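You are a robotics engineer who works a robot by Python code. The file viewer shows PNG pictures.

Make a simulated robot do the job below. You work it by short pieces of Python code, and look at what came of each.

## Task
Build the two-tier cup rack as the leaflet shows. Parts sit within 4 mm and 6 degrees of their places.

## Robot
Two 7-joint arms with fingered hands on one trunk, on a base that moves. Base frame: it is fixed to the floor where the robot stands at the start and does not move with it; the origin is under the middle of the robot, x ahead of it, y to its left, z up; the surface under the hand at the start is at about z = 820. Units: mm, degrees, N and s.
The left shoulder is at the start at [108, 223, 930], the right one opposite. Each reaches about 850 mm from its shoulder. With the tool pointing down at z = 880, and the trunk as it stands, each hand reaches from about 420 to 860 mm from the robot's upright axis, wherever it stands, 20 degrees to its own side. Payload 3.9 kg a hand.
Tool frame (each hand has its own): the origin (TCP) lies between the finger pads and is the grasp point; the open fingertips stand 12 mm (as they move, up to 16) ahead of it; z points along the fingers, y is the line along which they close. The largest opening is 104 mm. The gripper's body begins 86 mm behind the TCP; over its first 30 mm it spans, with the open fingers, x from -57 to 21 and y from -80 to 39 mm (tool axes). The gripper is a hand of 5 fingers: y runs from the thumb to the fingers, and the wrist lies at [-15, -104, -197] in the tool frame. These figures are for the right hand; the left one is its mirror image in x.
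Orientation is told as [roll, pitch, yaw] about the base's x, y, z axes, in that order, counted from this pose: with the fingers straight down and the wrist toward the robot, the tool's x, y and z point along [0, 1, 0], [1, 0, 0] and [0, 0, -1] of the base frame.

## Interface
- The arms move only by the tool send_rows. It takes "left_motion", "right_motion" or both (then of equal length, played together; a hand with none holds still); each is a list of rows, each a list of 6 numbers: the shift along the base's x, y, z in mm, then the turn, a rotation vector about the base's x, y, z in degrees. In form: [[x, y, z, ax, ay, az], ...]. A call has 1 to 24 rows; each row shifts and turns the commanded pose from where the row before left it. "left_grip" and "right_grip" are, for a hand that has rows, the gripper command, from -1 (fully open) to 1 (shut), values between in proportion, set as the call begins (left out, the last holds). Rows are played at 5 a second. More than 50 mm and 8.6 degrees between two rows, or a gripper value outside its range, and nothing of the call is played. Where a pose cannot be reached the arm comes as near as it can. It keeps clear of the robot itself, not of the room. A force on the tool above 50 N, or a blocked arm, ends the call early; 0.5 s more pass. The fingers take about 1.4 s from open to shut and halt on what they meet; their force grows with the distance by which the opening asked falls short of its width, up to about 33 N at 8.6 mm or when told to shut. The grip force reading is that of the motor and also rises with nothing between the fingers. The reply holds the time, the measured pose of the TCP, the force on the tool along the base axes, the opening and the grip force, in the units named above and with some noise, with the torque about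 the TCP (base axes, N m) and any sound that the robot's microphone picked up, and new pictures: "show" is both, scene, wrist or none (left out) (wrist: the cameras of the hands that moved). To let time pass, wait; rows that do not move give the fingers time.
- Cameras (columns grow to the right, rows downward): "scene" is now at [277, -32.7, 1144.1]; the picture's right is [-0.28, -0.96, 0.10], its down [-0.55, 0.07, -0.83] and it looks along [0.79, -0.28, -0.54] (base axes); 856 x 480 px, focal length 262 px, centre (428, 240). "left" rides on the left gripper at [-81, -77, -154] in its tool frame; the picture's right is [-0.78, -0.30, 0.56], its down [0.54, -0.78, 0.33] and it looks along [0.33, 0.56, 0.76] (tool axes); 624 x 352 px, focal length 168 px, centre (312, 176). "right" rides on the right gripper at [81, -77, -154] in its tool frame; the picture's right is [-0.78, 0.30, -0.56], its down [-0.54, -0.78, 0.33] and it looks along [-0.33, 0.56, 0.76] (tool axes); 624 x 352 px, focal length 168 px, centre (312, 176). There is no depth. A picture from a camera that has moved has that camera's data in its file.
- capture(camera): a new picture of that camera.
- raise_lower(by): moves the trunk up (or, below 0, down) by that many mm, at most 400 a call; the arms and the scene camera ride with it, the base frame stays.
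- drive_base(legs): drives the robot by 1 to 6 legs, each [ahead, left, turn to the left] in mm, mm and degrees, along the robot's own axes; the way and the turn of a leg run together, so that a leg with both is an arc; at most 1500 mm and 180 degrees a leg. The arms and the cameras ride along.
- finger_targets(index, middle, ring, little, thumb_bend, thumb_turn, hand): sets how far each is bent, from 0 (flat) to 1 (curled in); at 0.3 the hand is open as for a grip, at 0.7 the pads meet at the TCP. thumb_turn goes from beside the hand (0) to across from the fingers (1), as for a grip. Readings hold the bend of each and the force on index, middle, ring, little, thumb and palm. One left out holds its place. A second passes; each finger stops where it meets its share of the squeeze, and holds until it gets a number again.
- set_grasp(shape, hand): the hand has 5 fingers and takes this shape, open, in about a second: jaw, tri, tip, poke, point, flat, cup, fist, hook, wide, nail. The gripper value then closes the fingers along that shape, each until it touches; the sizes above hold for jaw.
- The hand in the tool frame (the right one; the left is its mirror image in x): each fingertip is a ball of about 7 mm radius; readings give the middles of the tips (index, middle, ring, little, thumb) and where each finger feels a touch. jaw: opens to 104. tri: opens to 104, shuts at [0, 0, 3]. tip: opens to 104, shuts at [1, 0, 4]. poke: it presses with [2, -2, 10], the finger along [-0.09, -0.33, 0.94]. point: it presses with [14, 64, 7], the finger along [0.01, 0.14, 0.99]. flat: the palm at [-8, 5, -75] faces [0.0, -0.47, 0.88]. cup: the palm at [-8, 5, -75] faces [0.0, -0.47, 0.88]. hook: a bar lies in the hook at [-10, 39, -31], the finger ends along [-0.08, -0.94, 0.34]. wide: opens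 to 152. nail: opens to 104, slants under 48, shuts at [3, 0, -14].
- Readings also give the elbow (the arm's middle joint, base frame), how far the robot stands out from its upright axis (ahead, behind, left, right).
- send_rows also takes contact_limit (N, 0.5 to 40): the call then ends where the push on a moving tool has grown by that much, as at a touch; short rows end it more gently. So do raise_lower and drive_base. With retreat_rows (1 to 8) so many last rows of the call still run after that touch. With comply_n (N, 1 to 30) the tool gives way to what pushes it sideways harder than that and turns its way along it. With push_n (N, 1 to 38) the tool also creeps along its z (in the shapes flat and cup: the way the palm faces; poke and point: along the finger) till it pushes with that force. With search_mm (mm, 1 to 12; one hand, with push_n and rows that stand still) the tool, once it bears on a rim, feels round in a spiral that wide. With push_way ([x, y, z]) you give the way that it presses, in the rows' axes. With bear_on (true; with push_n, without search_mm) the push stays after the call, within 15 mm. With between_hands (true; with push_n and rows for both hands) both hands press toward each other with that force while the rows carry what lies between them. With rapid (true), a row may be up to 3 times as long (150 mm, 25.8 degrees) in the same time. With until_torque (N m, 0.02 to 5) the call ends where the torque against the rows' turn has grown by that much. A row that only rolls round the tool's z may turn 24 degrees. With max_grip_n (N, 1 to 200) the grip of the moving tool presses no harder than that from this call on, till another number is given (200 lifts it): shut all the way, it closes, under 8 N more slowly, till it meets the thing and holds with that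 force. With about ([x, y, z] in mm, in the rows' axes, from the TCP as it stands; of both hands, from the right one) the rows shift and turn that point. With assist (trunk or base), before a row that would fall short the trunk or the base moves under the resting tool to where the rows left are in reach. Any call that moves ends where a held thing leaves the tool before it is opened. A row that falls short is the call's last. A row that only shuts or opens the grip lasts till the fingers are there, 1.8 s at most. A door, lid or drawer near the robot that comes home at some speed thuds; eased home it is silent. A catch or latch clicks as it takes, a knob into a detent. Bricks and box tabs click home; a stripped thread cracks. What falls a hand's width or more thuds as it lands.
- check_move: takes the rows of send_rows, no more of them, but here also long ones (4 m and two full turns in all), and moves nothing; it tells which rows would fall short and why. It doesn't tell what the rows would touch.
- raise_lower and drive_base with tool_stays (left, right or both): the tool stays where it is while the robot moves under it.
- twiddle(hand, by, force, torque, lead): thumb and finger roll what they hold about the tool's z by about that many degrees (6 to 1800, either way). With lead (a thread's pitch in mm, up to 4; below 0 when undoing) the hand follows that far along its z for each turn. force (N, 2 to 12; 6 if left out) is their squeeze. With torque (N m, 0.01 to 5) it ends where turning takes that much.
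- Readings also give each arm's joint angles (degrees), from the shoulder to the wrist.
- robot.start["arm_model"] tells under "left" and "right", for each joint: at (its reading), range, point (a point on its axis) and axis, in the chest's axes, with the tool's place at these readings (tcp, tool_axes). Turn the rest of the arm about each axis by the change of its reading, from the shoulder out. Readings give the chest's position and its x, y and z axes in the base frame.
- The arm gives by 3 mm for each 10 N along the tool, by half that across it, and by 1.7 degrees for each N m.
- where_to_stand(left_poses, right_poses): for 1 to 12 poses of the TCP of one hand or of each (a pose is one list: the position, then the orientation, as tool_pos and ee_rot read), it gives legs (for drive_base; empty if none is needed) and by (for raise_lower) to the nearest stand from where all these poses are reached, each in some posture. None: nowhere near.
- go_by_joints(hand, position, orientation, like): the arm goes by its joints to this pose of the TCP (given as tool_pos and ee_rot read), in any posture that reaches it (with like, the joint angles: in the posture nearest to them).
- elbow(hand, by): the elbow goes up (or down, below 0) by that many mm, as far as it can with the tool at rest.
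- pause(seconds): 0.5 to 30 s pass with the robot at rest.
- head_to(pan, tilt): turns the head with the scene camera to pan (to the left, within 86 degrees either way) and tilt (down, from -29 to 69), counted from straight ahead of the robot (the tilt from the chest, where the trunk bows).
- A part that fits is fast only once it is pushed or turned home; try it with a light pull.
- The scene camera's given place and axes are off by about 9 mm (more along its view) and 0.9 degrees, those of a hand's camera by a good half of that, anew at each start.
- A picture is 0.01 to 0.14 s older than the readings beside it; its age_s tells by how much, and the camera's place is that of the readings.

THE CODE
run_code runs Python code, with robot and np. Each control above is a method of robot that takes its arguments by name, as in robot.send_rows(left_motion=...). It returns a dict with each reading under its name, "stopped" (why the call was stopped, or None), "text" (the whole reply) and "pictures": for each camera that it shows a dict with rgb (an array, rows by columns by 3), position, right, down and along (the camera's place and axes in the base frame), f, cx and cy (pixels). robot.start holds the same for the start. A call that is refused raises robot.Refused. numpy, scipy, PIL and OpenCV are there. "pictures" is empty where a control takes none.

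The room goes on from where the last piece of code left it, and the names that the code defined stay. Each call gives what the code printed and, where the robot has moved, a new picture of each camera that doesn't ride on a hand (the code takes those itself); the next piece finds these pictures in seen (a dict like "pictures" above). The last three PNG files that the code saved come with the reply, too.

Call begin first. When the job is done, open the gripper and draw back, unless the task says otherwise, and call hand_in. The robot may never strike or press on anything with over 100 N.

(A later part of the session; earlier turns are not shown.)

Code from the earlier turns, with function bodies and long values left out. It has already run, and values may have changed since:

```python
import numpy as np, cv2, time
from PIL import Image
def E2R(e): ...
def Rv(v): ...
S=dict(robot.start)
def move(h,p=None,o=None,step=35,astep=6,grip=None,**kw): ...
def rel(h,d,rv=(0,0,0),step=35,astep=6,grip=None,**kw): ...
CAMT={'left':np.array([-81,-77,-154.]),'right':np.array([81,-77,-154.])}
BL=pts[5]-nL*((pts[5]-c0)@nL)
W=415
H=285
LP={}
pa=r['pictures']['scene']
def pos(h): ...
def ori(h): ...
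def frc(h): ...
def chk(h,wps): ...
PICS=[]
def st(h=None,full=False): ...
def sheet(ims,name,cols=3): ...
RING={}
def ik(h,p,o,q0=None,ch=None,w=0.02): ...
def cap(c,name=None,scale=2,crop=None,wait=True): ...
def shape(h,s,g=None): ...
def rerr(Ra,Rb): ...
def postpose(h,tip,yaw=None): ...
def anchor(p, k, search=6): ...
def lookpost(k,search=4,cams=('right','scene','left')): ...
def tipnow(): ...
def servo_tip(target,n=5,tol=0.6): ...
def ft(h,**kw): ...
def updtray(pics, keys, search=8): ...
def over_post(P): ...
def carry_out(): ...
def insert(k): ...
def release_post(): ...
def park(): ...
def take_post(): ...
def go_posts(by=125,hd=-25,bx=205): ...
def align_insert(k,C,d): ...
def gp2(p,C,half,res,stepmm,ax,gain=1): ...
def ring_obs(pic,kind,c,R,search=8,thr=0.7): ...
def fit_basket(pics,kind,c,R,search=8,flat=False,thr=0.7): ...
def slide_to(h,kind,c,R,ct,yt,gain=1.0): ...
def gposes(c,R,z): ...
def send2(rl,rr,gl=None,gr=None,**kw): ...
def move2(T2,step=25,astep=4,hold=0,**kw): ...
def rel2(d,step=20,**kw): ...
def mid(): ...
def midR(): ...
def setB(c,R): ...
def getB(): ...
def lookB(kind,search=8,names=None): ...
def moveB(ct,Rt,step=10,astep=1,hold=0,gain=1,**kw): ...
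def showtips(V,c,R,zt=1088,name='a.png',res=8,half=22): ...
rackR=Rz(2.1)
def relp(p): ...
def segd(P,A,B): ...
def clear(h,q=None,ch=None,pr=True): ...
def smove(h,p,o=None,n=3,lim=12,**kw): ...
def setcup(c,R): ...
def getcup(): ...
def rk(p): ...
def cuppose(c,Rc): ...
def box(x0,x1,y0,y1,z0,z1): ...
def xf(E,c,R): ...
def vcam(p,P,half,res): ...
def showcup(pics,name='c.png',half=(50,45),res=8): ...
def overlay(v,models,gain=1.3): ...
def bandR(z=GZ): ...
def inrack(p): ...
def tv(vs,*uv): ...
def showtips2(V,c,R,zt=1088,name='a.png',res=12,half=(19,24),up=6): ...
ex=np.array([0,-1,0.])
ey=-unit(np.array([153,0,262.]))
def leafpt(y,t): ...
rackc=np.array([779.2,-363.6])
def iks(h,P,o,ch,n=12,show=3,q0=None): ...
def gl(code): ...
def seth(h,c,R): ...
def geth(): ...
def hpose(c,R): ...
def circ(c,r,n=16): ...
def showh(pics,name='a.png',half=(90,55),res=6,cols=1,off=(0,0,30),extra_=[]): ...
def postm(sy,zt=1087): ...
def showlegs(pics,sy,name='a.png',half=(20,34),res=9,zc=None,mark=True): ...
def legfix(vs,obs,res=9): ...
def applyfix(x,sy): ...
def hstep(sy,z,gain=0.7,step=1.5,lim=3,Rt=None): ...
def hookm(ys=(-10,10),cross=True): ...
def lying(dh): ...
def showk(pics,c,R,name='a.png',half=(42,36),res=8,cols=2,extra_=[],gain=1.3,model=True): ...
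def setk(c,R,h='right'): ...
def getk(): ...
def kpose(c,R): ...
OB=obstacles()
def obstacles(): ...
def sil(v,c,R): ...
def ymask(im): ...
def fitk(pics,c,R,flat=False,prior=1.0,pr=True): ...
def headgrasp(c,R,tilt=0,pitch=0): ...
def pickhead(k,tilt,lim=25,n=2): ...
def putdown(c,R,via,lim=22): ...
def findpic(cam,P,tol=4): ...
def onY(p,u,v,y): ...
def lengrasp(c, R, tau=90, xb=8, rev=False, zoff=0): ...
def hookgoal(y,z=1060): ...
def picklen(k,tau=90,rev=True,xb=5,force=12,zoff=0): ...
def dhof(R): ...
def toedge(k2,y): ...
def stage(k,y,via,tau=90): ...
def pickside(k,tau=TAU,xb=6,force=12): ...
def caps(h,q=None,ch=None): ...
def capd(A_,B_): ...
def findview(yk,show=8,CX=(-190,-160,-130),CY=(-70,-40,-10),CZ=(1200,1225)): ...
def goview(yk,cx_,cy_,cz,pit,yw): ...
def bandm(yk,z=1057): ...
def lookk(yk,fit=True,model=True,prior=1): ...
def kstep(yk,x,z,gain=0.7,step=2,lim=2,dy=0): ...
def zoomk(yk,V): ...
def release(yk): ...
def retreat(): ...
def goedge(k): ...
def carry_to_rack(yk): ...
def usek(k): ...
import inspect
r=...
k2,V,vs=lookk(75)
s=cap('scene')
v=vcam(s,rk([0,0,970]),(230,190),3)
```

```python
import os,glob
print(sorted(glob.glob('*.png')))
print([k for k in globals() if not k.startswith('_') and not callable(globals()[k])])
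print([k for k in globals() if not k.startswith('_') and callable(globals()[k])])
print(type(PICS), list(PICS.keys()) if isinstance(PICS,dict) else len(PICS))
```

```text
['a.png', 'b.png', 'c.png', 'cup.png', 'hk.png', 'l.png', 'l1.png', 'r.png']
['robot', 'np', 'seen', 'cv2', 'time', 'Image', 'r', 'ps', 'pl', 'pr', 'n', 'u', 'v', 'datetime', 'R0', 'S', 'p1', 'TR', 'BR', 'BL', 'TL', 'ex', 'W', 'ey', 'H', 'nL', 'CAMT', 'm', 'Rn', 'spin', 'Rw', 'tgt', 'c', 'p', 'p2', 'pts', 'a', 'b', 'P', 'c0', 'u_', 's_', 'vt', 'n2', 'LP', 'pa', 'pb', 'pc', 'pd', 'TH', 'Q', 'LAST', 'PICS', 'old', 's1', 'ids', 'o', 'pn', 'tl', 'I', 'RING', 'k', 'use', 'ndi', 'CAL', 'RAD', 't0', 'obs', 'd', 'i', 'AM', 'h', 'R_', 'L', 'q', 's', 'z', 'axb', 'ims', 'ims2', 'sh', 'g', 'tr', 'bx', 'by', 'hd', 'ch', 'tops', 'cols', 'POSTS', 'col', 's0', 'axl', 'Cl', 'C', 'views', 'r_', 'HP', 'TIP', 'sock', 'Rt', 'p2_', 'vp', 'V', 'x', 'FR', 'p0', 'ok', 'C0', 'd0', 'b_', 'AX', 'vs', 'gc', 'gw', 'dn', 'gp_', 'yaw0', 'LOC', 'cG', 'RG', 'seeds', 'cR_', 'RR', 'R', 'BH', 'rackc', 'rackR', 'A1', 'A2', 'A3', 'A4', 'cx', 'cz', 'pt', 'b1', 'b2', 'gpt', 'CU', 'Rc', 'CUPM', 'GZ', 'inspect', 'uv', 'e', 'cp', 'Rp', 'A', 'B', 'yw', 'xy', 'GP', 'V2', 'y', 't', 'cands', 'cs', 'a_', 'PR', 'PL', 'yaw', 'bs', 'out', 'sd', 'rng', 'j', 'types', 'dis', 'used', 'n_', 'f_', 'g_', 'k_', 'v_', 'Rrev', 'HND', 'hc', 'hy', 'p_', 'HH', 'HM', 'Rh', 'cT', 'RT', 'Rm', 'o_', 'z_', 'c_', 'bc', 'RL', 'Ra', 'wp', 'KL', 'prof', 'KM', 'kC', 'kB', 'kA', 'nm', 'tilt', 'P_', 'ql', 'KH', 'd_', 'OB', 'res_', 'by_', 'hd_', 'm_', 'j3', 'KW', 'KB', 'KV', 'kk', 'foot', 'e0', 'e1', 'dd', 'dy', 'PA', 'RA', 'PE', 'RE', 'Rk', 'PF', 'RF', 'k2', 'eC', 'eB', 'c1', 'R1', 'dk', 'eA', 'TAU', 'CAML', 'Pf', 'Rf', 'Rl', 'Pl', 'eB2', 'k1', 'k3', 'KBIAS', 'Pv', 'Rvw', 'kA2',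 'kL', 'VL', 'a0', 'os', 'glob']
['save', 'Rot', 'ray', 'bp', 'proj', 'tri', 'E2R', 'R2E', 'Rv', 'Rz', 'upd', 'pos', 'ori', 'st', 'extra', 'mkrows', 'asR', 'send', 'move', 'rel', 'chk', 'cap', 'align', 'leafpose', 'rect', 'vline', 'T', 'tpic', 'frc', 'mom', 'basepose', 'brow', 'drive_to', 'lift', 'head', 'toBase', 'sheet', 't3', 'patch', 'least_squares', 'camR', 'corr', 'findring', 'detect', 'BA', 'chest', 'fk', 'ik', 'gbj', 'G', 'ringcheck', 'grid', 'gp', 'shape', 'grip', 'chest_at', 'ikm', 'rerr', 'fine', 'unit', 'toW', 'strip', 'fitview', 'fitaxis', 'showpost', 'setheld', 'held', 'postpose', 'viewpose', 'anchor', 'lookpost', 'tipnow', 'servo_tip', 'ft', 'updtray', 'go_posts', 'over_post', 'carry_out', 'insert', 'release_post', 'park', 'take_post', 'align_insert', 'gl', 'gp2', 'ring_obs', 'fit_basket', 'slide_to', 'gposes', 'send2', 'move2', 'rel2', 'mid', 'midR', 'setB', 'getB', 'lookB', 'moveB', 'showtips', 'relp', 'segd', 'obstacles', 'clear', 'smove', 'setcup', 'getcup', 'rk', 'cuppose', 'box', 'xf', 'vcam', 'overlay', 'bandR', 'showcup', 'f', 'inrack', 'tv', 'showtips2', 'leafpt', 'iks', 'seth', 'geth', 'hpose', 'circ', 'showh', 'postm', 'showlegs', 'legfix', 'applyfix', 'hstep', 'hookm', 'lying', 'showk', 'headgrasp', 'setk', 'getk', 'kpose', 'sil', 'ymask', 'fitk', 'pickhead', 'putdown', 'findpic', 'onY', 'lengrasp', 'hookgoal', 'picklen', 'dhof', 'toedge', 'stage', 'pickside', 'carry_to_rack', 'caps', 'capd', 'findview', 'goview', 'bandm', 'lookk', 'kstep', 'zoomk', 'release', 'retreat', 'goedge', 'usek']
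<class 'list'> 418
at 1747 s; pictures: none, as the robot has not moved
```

```python
print(RING, type(PICS[0]), PICS[0].keys() if isinstance(PICS[0],dict) else '')
print(Image.open('l1.png').size,Image.open('c.png').size,Image.open('cup.png').size,Image.open('hk.png').size)
```

```text
{'tFL': array([ 712. , -223.5,  851.7]), 'tBL': array([ 835.5, -219. ,  851.7]), 'tBR': array([ 846.5, -503. ,  851.7]), 'tFR': array([ 723. , -507.8,  851.7]), 'gFL': array([569. ,  88.5, 884.4]), 'gFR': array([534.5, -31.1, 886.4]), 'gBL': array([842.7,  11.7, 884.4]), 'gBR': array([ 809.5, -107.7,  884.6]), 'pFL': array([912.3, 155.2, 862.3]), 'pBL': array([1035.9,  152.8,  862.9]), 'pFR': array([ 907.7, -128.6,  862.5]), 'pBR': array([1031.8, -130.8,  862.5])} <class 'dict'> dict_keys(['position', 'right', 'down', 'along', 'f', 'cx', 'cy', 'age_s', 'rgb', 'tf', 'cam', 'base', 'id'])
(1248, 704) (1602, 721) (1623, 1082) (1281, 721)
at 1747 s; pictures: none, as the robot has not moved
```

```python
print(BL,ex,ey,W,H)
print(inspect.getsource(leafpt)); 
cen=BL+ex*W/2+ey*H/2
L_=[(round(float(np.linalg.norm(np.array(p['position'])-cen))),i,p['cam'],p['tf']) for i,p in enumerate(PICS)]
print(sorted(L_)[:12])
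print([k for k in ('pa','pb','pc','pd','LP') if k in globals()], type(LP), (len(LP) if hasattr(LP,'__len__') else ''))
print(type(pa), pa.keys() if isinstance(pa,dict) else '', pa['position'] if isinstance(pa,dict) else '')
```

```text
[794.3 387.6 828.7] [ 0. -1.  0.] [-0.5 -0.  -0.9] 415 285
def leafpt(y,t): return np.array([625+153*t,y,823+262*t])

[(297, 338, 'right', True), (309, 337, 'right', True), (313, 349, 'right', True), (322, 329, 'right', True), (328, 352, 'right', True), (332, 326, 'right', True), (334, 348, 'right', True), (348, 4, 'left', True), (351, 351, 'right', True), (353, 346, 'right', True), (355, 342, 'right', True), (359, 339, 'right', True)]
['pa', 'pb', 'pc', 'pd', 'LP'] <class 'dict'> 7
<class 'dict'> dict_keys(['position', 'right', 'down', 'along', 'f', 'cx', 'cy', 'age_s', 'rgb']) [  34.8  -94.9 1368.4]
at 1747 s; pictures: none, as the robot has not moved
```

```python
print(list(LP.keys()))
ims=[]
for k,p in LP.items():
    if isinstance(p,dict): print(k,np.round(p['position']),p['rgb'].shape); ims.append(p['rgb'])
rows=[np.hstack(ims[i:i+2]) if len(ims[i:i+2])==2 else np.hstack([ims[i],ims[i]*0]) for i in range(0,len(ims),2)]
Image.fromarray(np.vstack(rows)).save('a.png')
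```

```text
['fin', 'top', '6', '3', '2', '5', '7']
fin [595. 126. 988.] (352, 624, 3)
top [558.  37. 985.] (352, 624, 3)
6 [ 618.   75. 1034.] (352, 624, 3)
3 [ 651.   62. 1103.] (352, 624, 3)
2 [ 698.  193. 1104.] (352, 624, 3)
5 [ 653.  204. 1037.] (352, 624, 3)
7 [632. 223. 985.] (352, 624, 3)
at 1747 s; pictures: a.png
```

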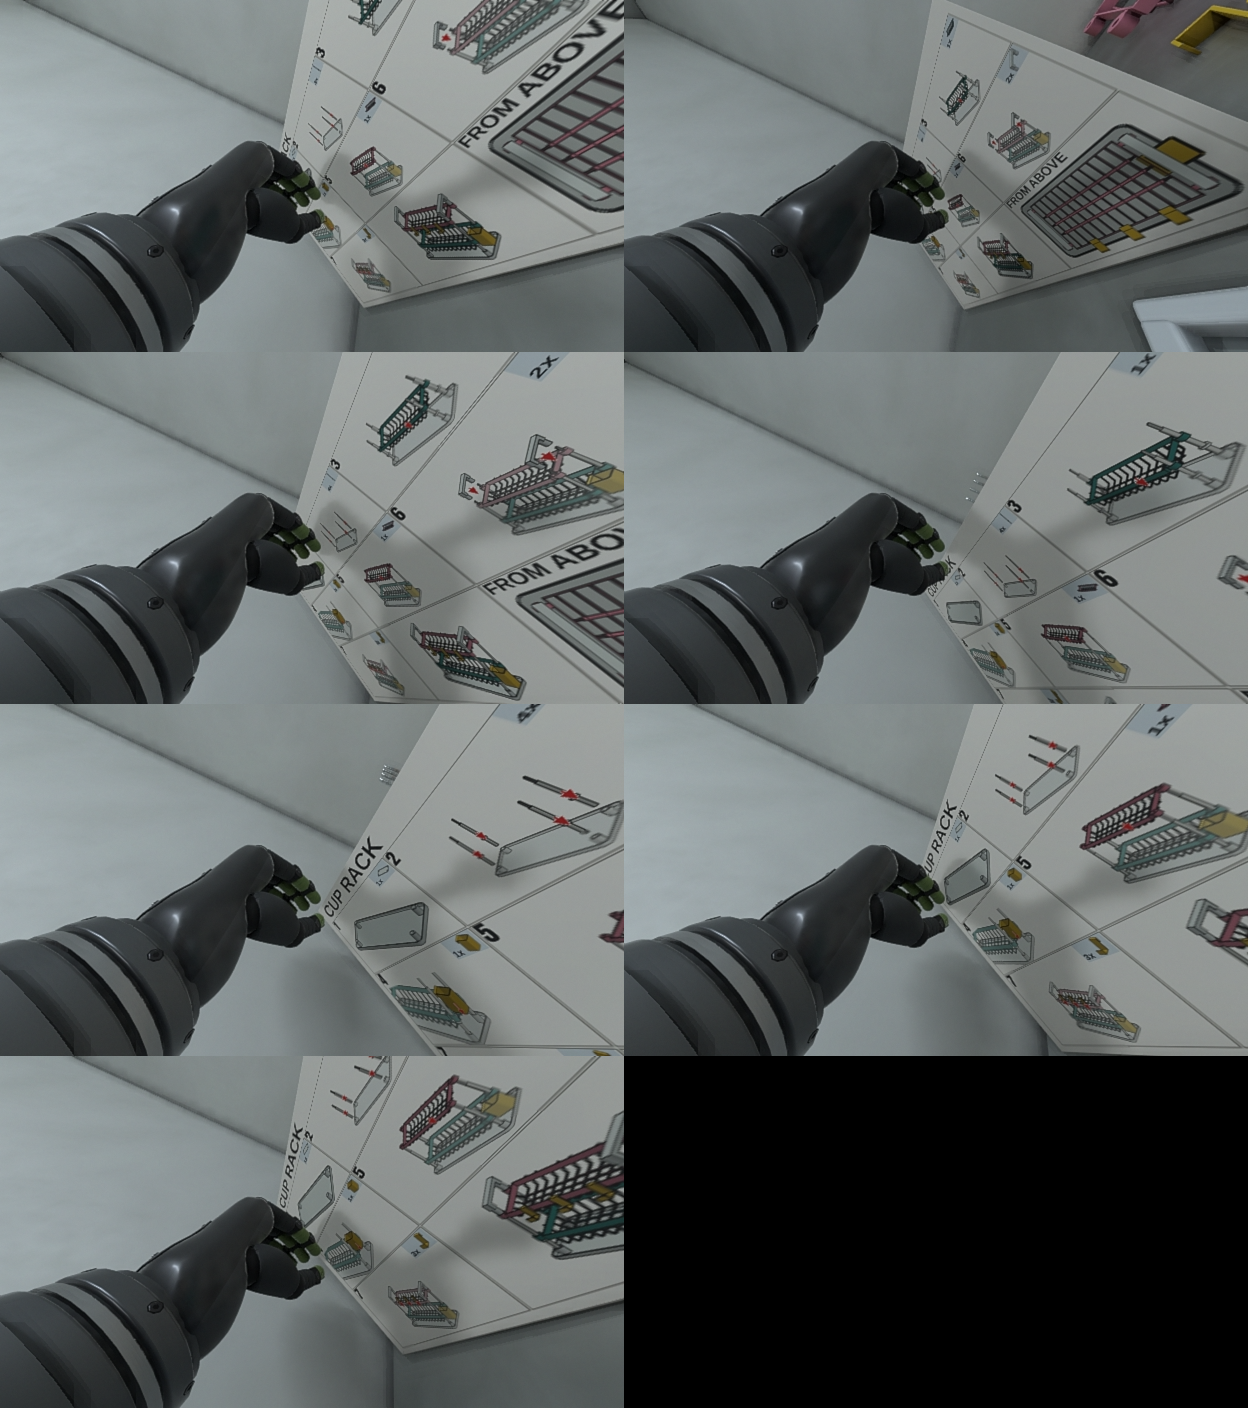

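```python
Rp_=E2R([0,-38,2])
wp=[([560,-345,1010],Rv(rerr(ori('right'),Rp_)*.5)@ori('right')),([590,-368,930],Rp_),([650,-368,840],Rp_),([715,-368,838],Rp_)]
r=chk('right',wp)
ok=smove('right',*wp[0],2,lim=40,astep=5) and smove('right',*wp[1],2,lim=40,astep=5)
shape('right','poke');st('right',True);clear('right')
s=cap('scene');b=cap('right','r.png',wait=False)
v=vcam(s,rk([0,0,930]),(230,190),3);sheet([overlay(v,[],1.0)],'a.png',1)
```

```text
every row is in reach
ok [ 560.9 -343.6 1009.7] ('bands', 'hand', 184)
ok [ 589.5 -366.8  930. ] ('bands', 'hand', 147)
right pos [ 589.2 -366.6  930.2] rot [ -0.4 -38.1   2.3] F [-0.1 -0.1  0. ] M [-0.02, 0.0, -0.01] w 0.1 gf 0.0 ff [0.1, 0.0, 0.0, 0.0, 0.0, 0.1] J [ 20.  58. -53. 118. -27. -49.  86.] elb [ 184. -610. 1074.]
   tips [[1.6, 7.2, 5.1], [-8.7, -3.9, -41.1], [-24.3, -7.2, -52.0], [-39.6, -8.8, -55.4], [11.2, 1.9, -38.5]] bend [0.65, 0.89, 0.93, 0.92, 1.0, 0.94] []
right clear [('posts', 'hand', 195), ('bands', 'hand', 148), ('leaf', 'cam', 531), ('wallL', 'cam', 922), ('wallB', 'hand', 525)]
at 1755 s; pictures: scene, r.png, a.png
```

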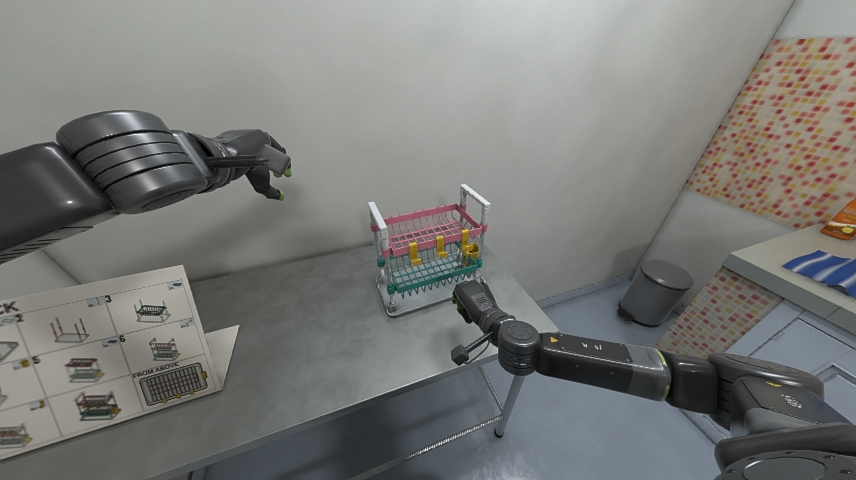

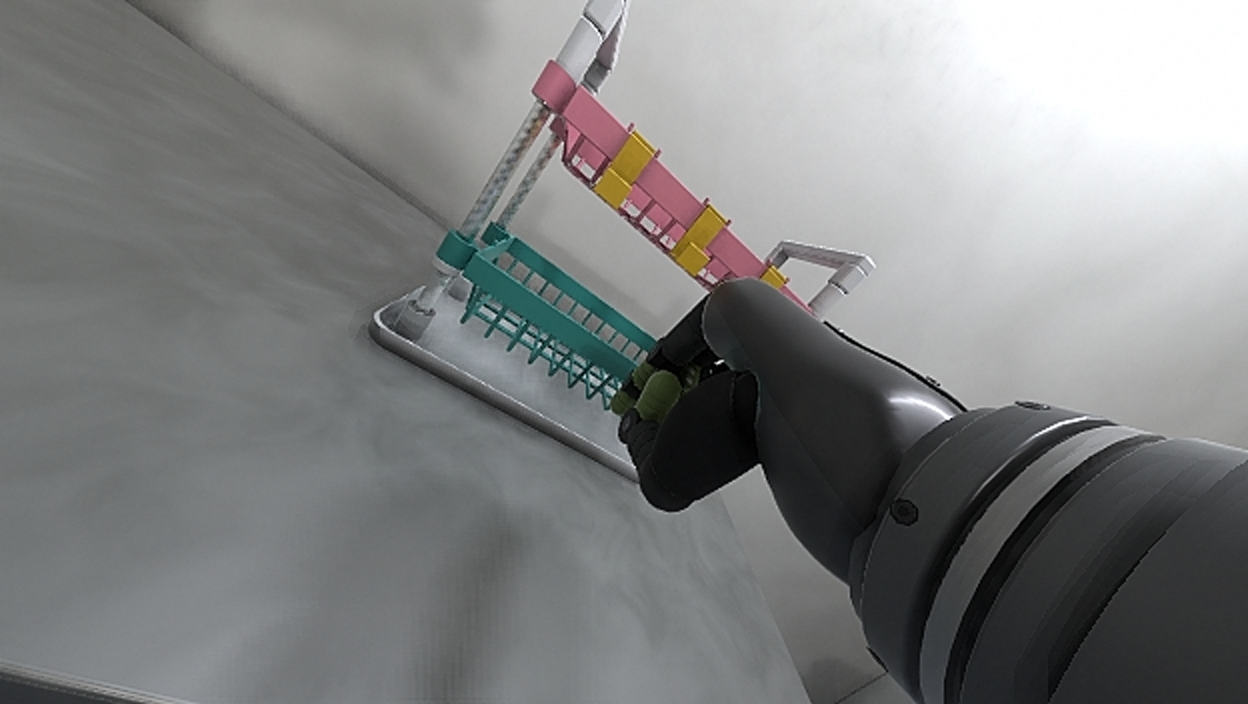

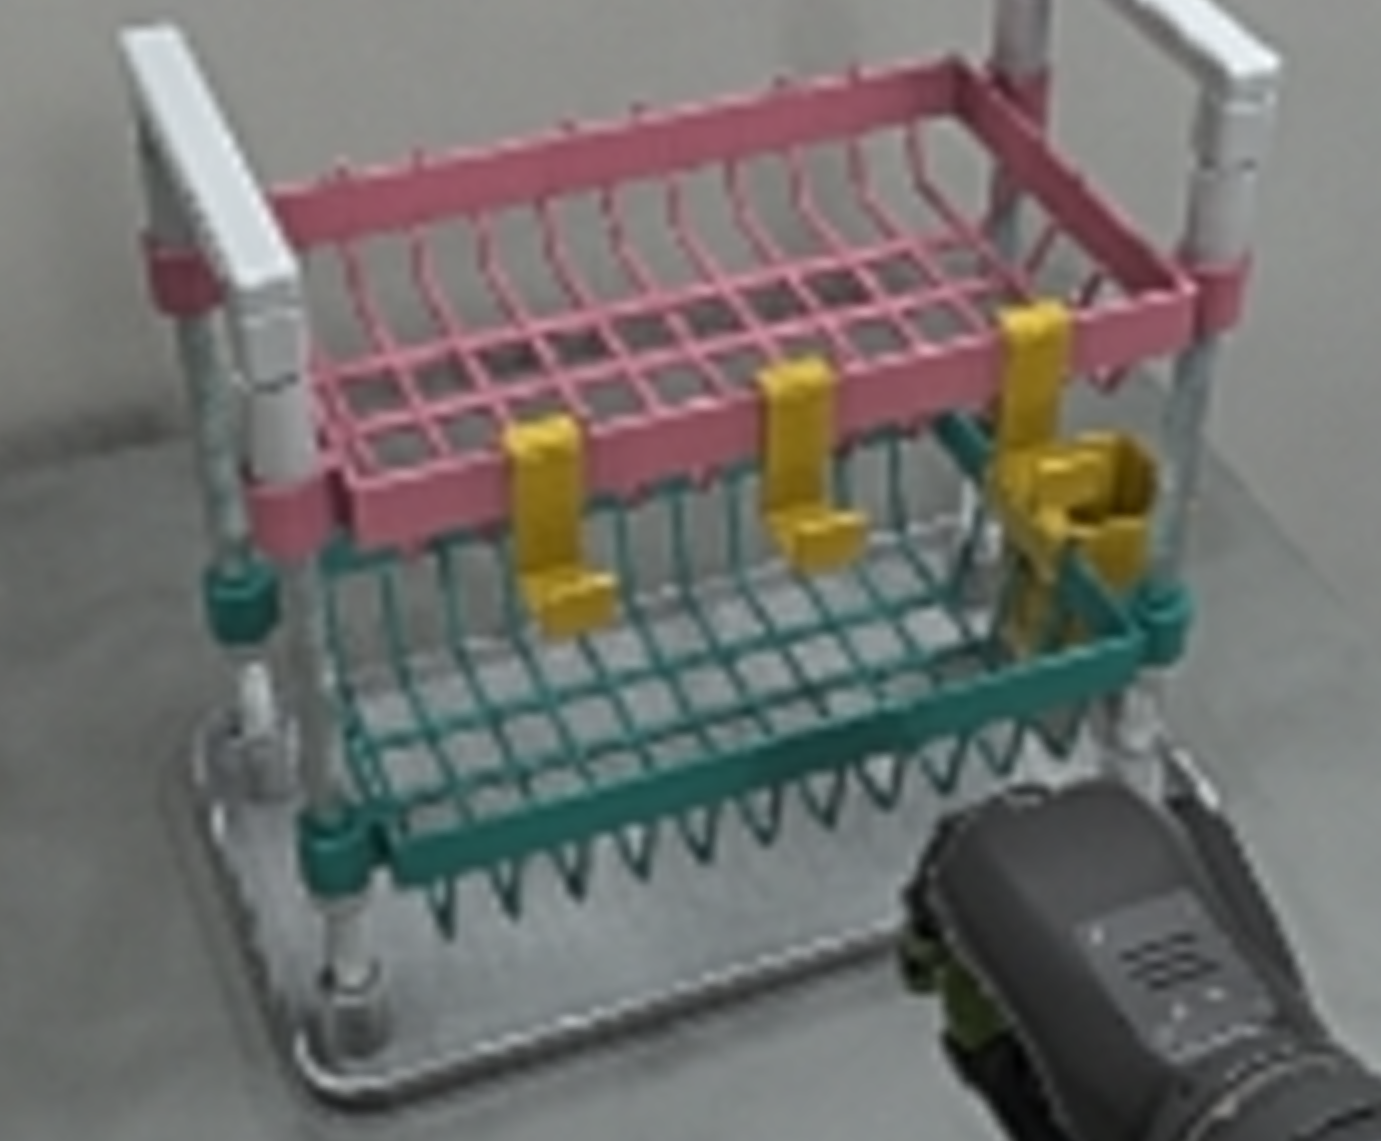

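```python
L1=[np.array([rk([x_,y_,z_]) for y_ in np.arange(-150,151,3.)]) for x_,z_ in((-90,821),(-90,835))]
vs=[vcam(p,rk([-90,70,830]),(60,40),6) for p in (b,s)]
sheet([overlay(v,[(L1[0],(255,0,0)),(L1[1],(0,255,255))],1.2) for v in vs],'a.png',2)
print(ori('right')@np.array([1.6,7.2,5.1]))
```

```text
Traceback (most recent call last):
  File "code233", line 3, in <module>
    sheet([overlay(v,[(L1[0],(255,0,0)),(L1[1],(0,255,255))],1.2) for v in vs],'a.png',2)
           ~~~~~~~^^^^^^^^^^^^^^^^^^^^^^^^^^^^^^^^^^^^^^^^^^^^^^^
  File "code103", line 5, in overlay
    for A,B in E:
        ^^^
ValueError: too many values to unpack (expected 2)
at 1755 s; pictures: none, as the robot has not moved
```

```python
L1=[[(rk([x_,-150,z_]),rk([x_,150,z_]))] for x_,z_ in((-90,821),(-90,835))]
sheet([overlay(v,[(L1[0],(255,0,0)),(L1[1],(0,255,255))],1.2) for v in vs],'a.png',2)
print(ori('right')@np.array([1.6,7.2,5.1]))
```

```text
[8.8 1.9 0.4]
at 1755 s; pictures: a.png
```

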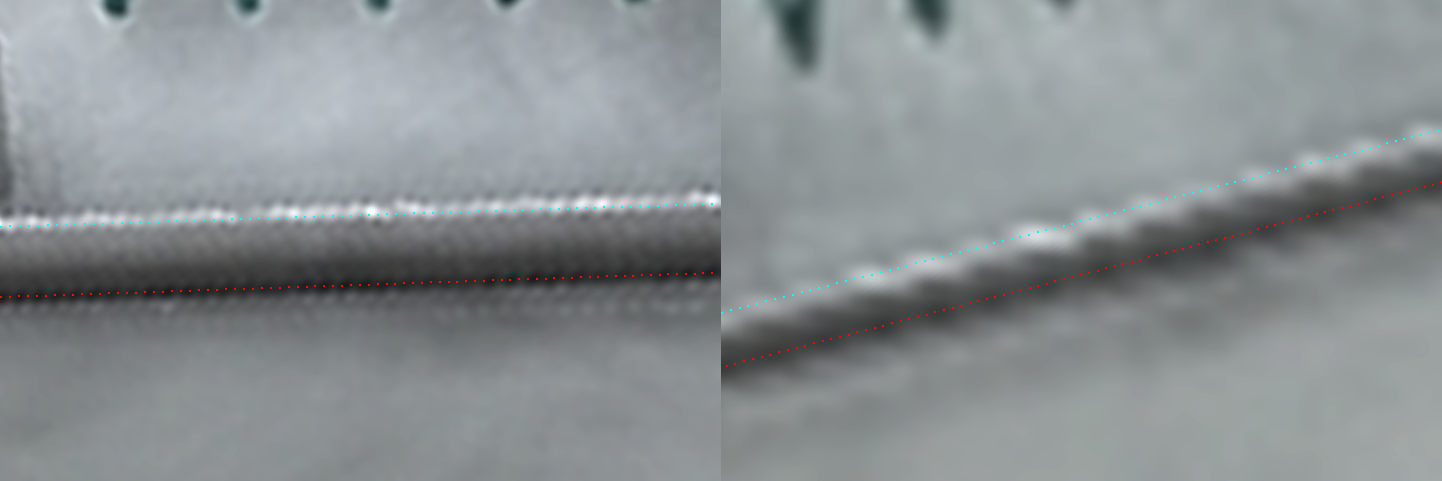

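```python
off=ori('right')@np.array([1.6,7.2,5.1])
P0=rk([-115,-6,831])-off
ok=smove('right',P0+[-10,0,30],Rp_,2,lim=15)
r=move('right',P0,Rp_,step=5,contact_limit=2);st('right',True);clear('right')
print(inrack(pos('right')+ori('right')@np.array([1.6,7.2,5.1])))
b=cap('right','r.png')
```

```text
ok [ 648.6 -374.9  861.6] ('bands', 'hand', 79)
right pos [ 653.8 -377.6  829.1] rot [  0.1 -38.    1.8] F [0.1 0.  0.5] M [-0.02, -0.01, -0.02] w 0.1 gf 0.1 ff [0.2, 0.0, 0.0, 0.0, 0.0, 0.0] J [ 21.  43. -52.  90. -42. -34.  97.] elb [ 212. -556. 1018.]
   tips [[3.1, 0.0, 3.1], [-9.0, -4.0, -47.3], [-24.5, -6.7, -55.6], [-37.6, -8.0, -61.7], [5.6, -2.9, -41.3]] bend [0.71, 0.93, 0.95, 0.96, 1.0, 1.0] []
right clear [('posts', 'hand', 135), ('bands', 'hand', 75), ('leaf', 'cam', 500), ('wallL', 'cam', 932), ('wallB', 'hand', 459)]
[-117.    -7.8  829.5]
at 1760 s; pictures: scene, r.png
```

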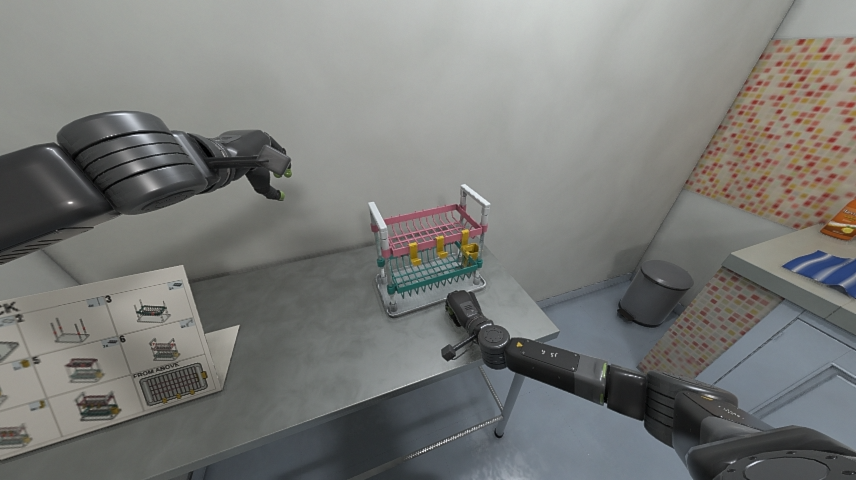

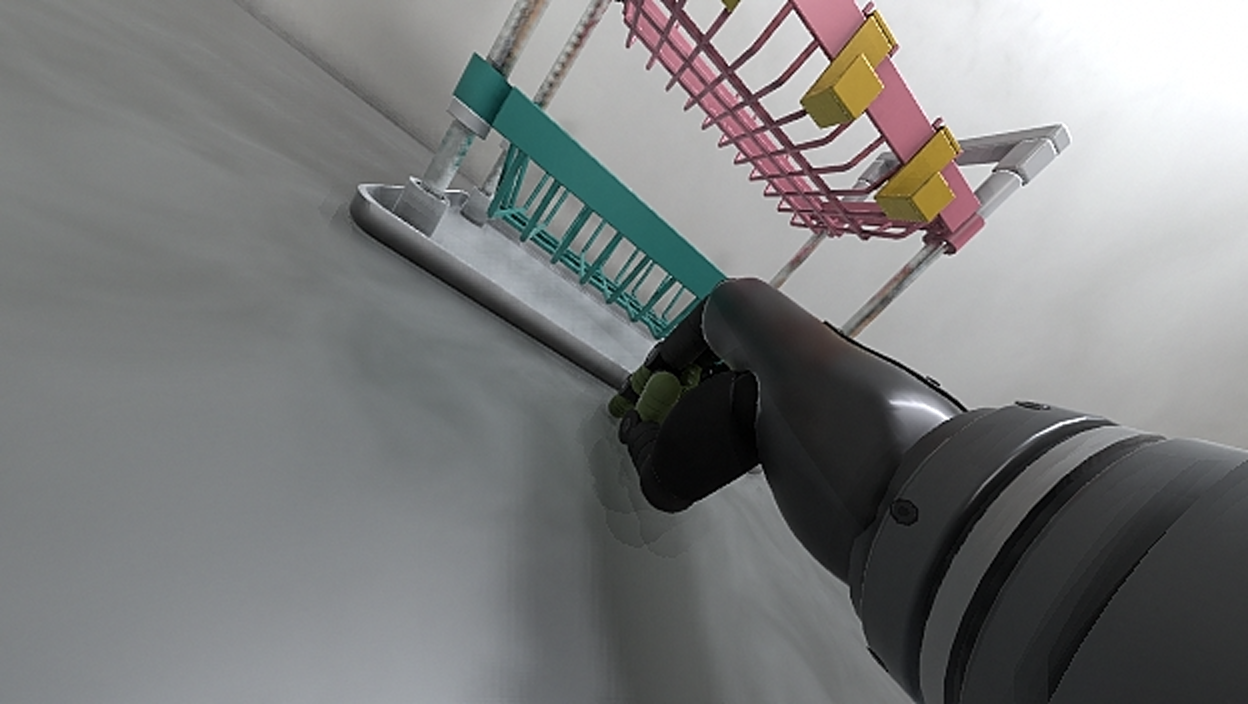

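```python
tipc=lambda: pos('right')+ori('right')@np.array([3.1,0,3.1])
rel('right',[0,0,4]);print(inrack(tipc()))
r=rel('right',rackR@[22,-1,0],step=5,contact_limit=1.5);print(inrack(tipc()),frc('right'))
r=rel('right',rackR@[10,0,0],step=1.5,contact_limit=2);print(inrack(tipc()),frc('right'));st('right',True)
b=cap('right','r.png')
```

```text
[-123.    -6.3  831.9]
[-100.4   -5.   831.7] [-0.1  0.7 -0.6]
  >> stopped in row 3 (right hand): the force on the tool changed by as much as was asked; the commanded pose now lies on the row's line, as far along as the tool got
STOP stopped in row 3 (right hand): the force on the tool changed by as much as was asked; the commanded pose now lies on the row's line, as far along as the tool got
[-102.1   -5.7  832.1] [-2.1 -0.2 -0.5]
right pos [ 675.6 -376.2  834.5] rot [ -0.  -38.1   1.8] F [-2.1 -0.2 -0.5] M [0.03, -0.01, -0.03] w 0.1 gf 0.0 ff [2.6, 0.0, 0.1, 0.0, 0.0, 0.1] J [ 25.  42. -52.  87. -40. -32.  95.] elb [ 229. -547. 1016.]
   tips [[1.6, -1.3, 1.9], [-9.0, -4.0, -47.3], [-24.5, -6.7, -55.6], [-37.6, -8.0, -61.7], [5.6, -2.9, -41.3]] bend [0.72, 0.93, 0.95, 0.96, 1.0, 1.0] [('right_touch', [[4.9, 6.4, 4.2], None, None, None, None])]
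at 1763 s; pictures: scene, r.png
```

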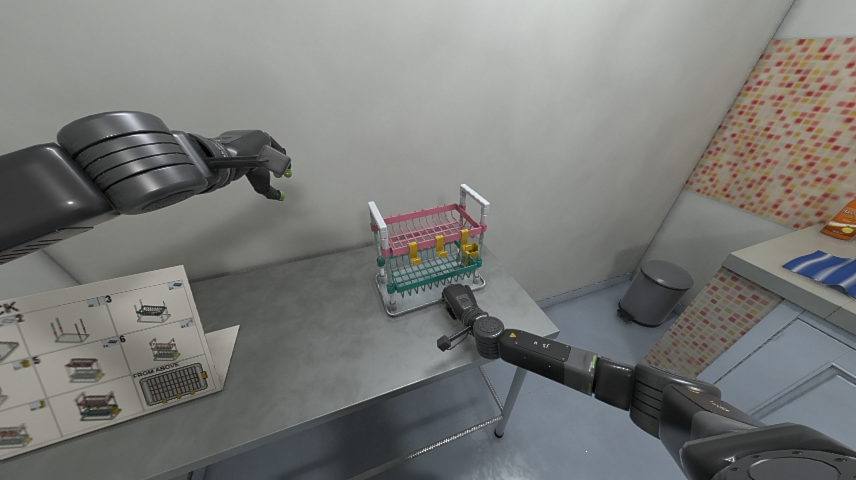

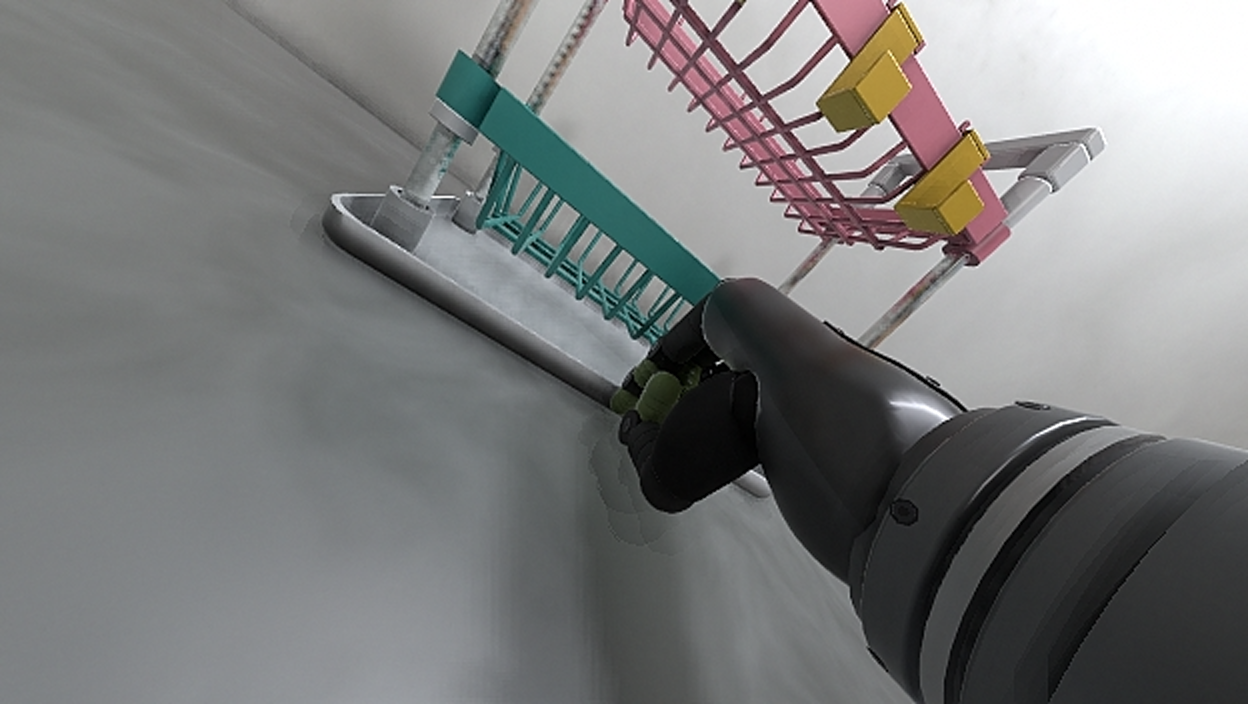

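```python
s0_=cap('scene')
r=rel('right',rackR@[15,0,0],step=1,contact_limit=8);print(inrack(tipc()),frc('right'));st('right',True)
s=cap('scene');b=cap('right','r.png',wait=False)
sheet([overlay(vcam(p,rk([0,0,960]),(230,200),1.5),[],1.0) for p in (s0_,s)],'a.png',2)
```

```text
[-84.4  -6.1 832.8] [-2.5  1.3  0.7]
right pos [ 693.3 -375.9  835.2] rot [ -0.  -38.1   1.8] F [-2.5  1.3  0.7] M [0.03, 0.0, 0.05] w 0.1 gf 0.0 ff [3.3, 0.1, 0.0, 0.0, 0.1, 0.0] J [ 27.  40. -52.  83. -39. -30.  94.] elb [ 238. -540. 1019.]
   tips [[1.9, 1.8, 2.9], [-9.0, -4.0, -47.3], [-24.5, -6.7, -55.6], [-37.6, -8.0, -61.7], [5.9, -4.1, -41.0]] bend [0.71, 0.93, 0.95, 0.96, 1.0, 1.0] [('right_touch', [[5.0, 8.2, 6.9], None, None, None, None])]
at 1768 s; pictures: scene, r.png, a.png
```

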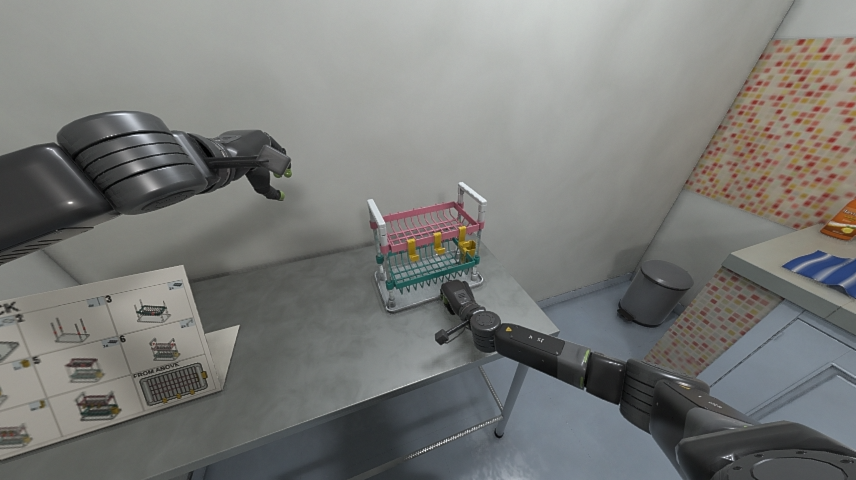

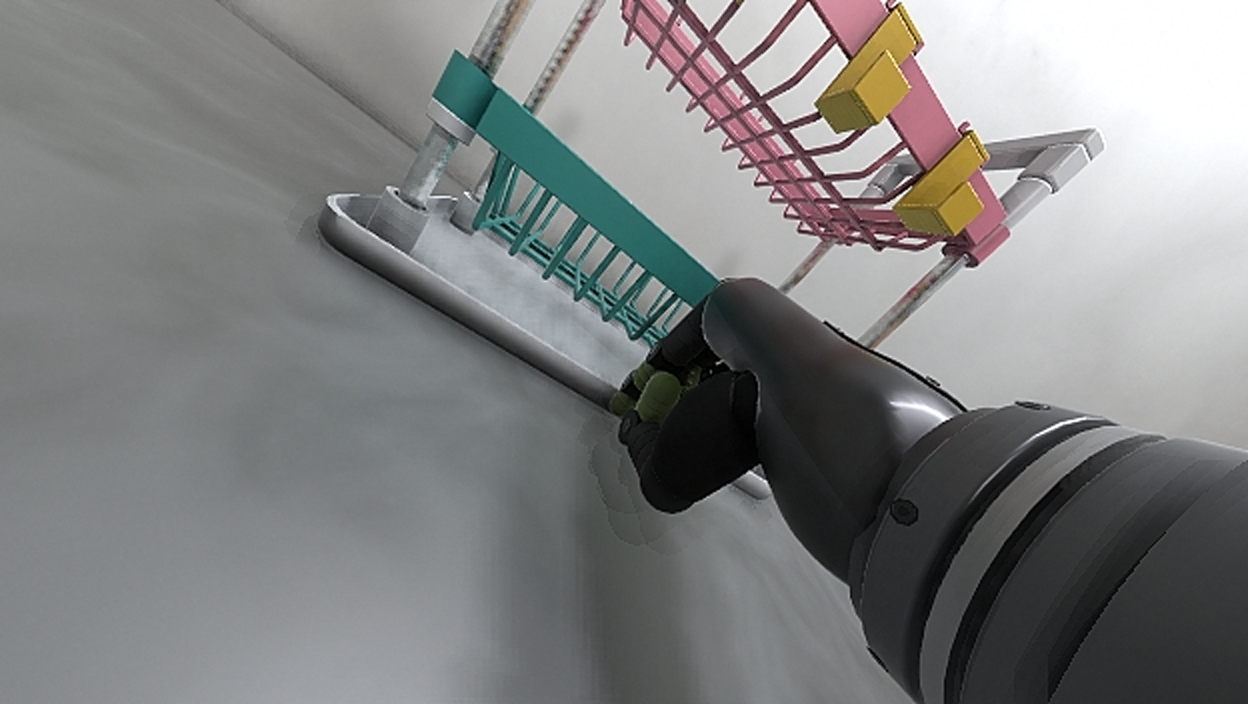

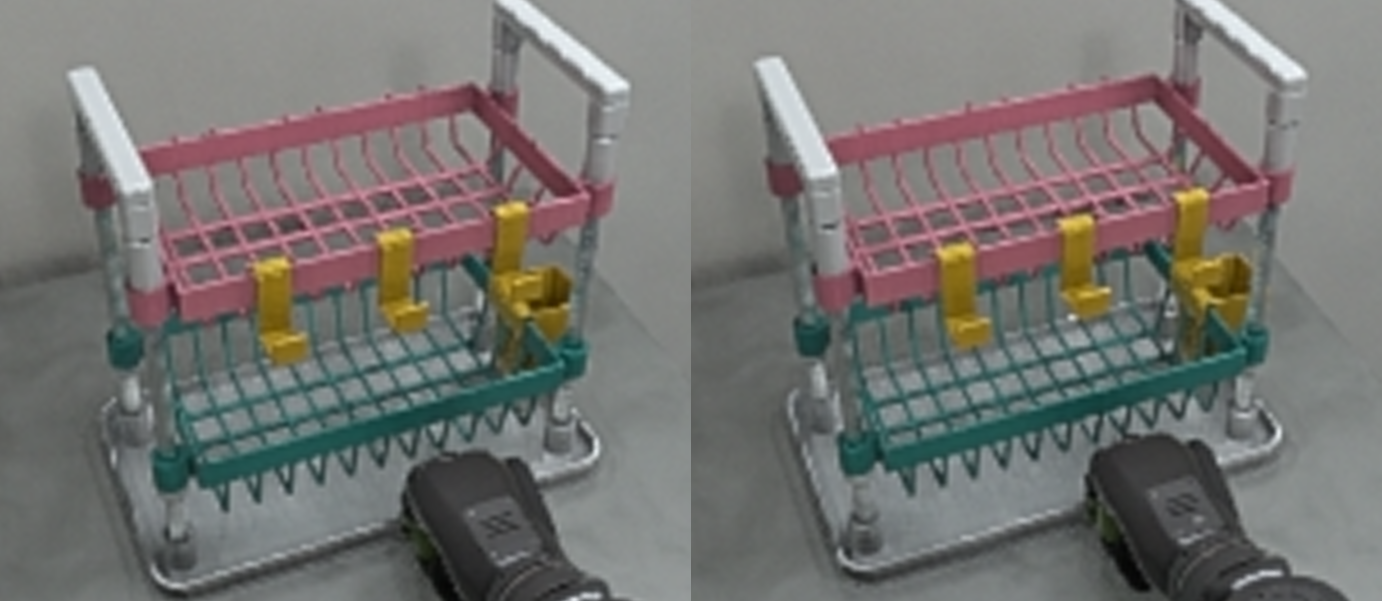

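```python
r=rel('right',rackR@[14,0,0],step=1,contact_limit=8);print(inrack(tipc()),frc('right'));st('right',True)
shift=inrack(tipc())[0]+101.5;print('shift',shift)
rel('right',rackR@[-25,0,4],step=4);rel('right',rackR@[-70,0,50],step=20)
rackc_old=np.array(rackc).copy()
s=cap('scene');b=cap('right','r.png',wait=False);st()
```

```text
[-70.7  -7.  832.7] [-2.2  0.6  0.8]
right pos [ 706.9 -376.3  835.1] rot [ -0.  -38.1   1.8] F [-2.2  0.6  0.8] M [0.03, 0.01, 0.0] w 0.1 gf 0.0 ff [2.3, 0.0, 0.1, 0.0, 0.0, 0.0] J [ 28.  38. -52.  80. -39. -28.  94.] elb [ 250. -533. 1018.]
   tips [[1.3, 1.9, 3.8], [-9.0, -4.0, -47.3], [-24.5, -6.7, -55.6], [-37.6, -8.0, -61.7], [5.9, -4.1, -41.0]] bend [0.71, 0.93, 0.95, 0.96, 1.0, 1.0] [('right_touch', [[5.7, 4.4, 12.4], None, None, None, None])]
shift 30.75483922249721
left pos [ 678.3  -53.7 1270.1] rot [  0.  -34.7 -15. ] F [-0.2 -0.5 -0.1] M [0.02, 0.01, -0.01] w 30.8 gf 0.1 ff [0.1, 0.1, 0.1, 0.0, 0.0, 0.0] J [104.  38. -84. 107.  42. -62.  67.] elb [ 377.  286. 1315.]
right pos [ 613.  -378.7  890.1] rot [ -0.1 -38.1   1.8] F [-0.4  0.1  0.1] M [-0.02, -0.02, -0.02] w 0.1 gf 0.1 ff [0.1, 0.0, 0.0, 0.0, 0.0, 0.0] J [ 19.  53. -51. 108. -32. -42.  90.] elb [ 189. -594. 1053.]
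at 1775 s; pictures: scene, r.png
```

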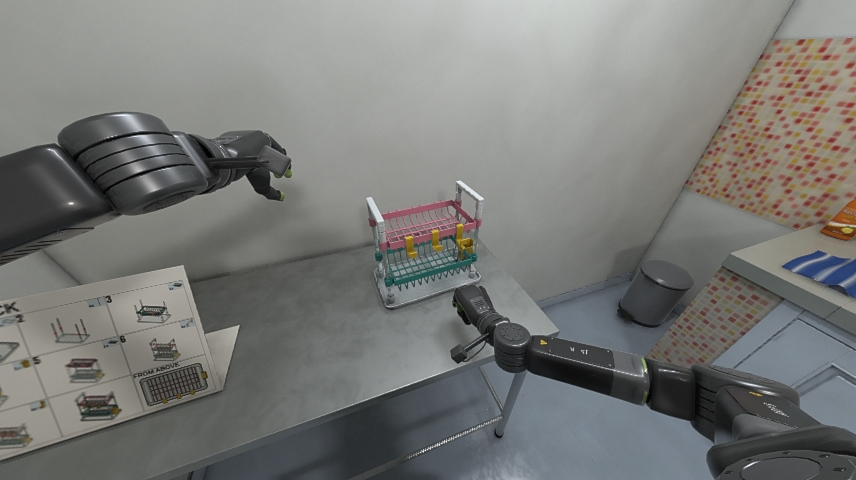

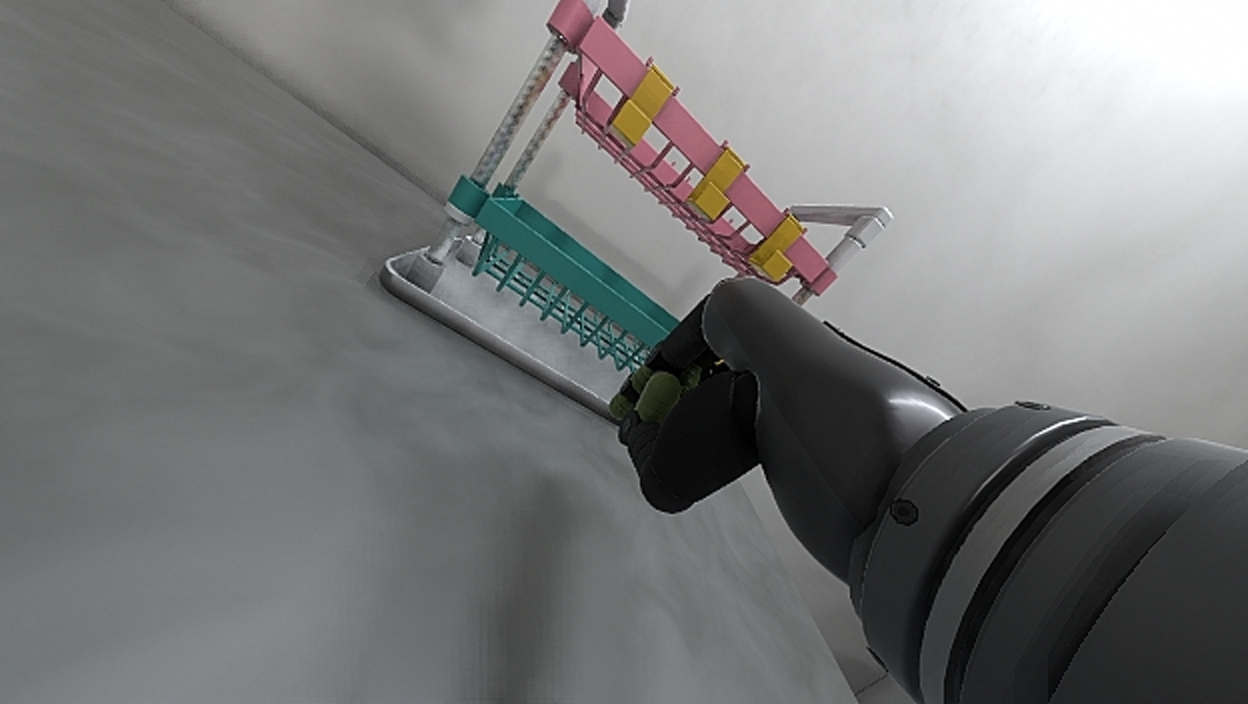

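```python
dsh=rackR@np.array([31.,0,0])
rackc=np.array(rackc_old)+dsh[:2]
OB['posts']=OB['posts']+dsh;OB['bands']=OB['bands']+dsh
print(rackc, np.linalg.norm(rackc-np.array([831,-353])))
Rr=E2R([0,-25,45]);Pr=rk([-170,-175,1030])-Rr@CAMT['right']
print(Pr,inrack(Pr));q,e=ik('right',Pr,Rr,S['right_joint angles']);print(q.round(0),e);clear('right',q)
for yw in(20,45,60):
  for pit in(-25,-40,-55):
    for cam_ in([-150,-190,1040],[-130,-230,1060]):
        Rr=E2R([0,pit,yw]);Pr=rk(cam_)-Rr@CAMT['right'];q,e=ik('right',Pr,Rr,S['right_joint angles'])
        CR=np.array([[-0.78,0.30,-0.56],[-0.54,-0.78,0.33],[-0.33,0.56,0.76]]);d=CR@(Rr.T@(rk([0,-160,930])-rk(cam_)))
        print(yw,pit,cam_,inrack(Pr).round(0),round(e,1),int(312+168*d[0]/d[2]),int(176+168*d[1]/d[2]),min(c[2] for c in clear('right',q,pr=False)))
```

```text
[ 810.2 -362.5] 22.870826071187636
[ 799.3 -505.5  923. ] [ -16.1 -142.5  923. ]
[ 69.  28. -59.   7. -46.  57.  85.] 28.00316753411257
right clear [('posts', 'hand', -12), ('bands', 'hand', 20), ('leaf', 'hand', 698), ('wallL', 'upper', 940), ('wallB', 'hand', 294)]
20 -25 [-150, -190, 1040] [   3. -226.  933.] 21.1 265 168 56
20 -25 [-130, -230, 1060] [  23. -266.  953.] 44.2 215 161 68
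20 -40 [-150, -190, 1040] [  25. -219.  972.] 21.3 238 209 55
20 -40 [-130, -230, 1060] [  45. -259.  992.] 44.4 179 206 62
20 -55 [-150, -190, 1040] [  37. -215. 1015.] 22.7 206 260 55
20 -55 [-130, -230, 1060] [  57. -255. 1035.] 45.3 129 266 62
45 -25 [-150, -190, 1040] [   4. -158.  933.] 41.8 309 211 -5
45 -25 [-130, -230, 1060] [  24. -198.  953.] 62.5 269 194 20
45 -40 [-150, -190, 1040] [  21. -142.  972.] 42.6 289 250 -8
45 -40 [-130, -230, 1060] [  41. -182.  992.] 63.0 243 237 17
45 -55 [-150, -190, 1040] [  30. -133. 1015.] 44.1 269 303 -8
45 -55 [-130, -230, 1060] [  50. -173. 1035.] 64.0 212 295 18
60 -25 [-150, -190, 1040] [ -10. -119.  933.] 49.8 331 243 -36
60 -25 [-130, -230, 1060] [  10. -159.  953.] 69.3 293 218 -13
60 -40 [-150, -190, 1040] [  3. -99. 972.] 51.2 316 285 -36
60 -40 [-130, -230, 1060] [  23. -139.  992.] 70.4 271 262 -17
60 -55 [-150, -190, 1040] [   9.  -89. 1015.] 53.0 304 342 -36
60 -55 [-130, -230, 1060] [  29. -129. 1035.] 71.9 248 322 -13
at 1775 s; pictures: none, as the robot has not moved
```

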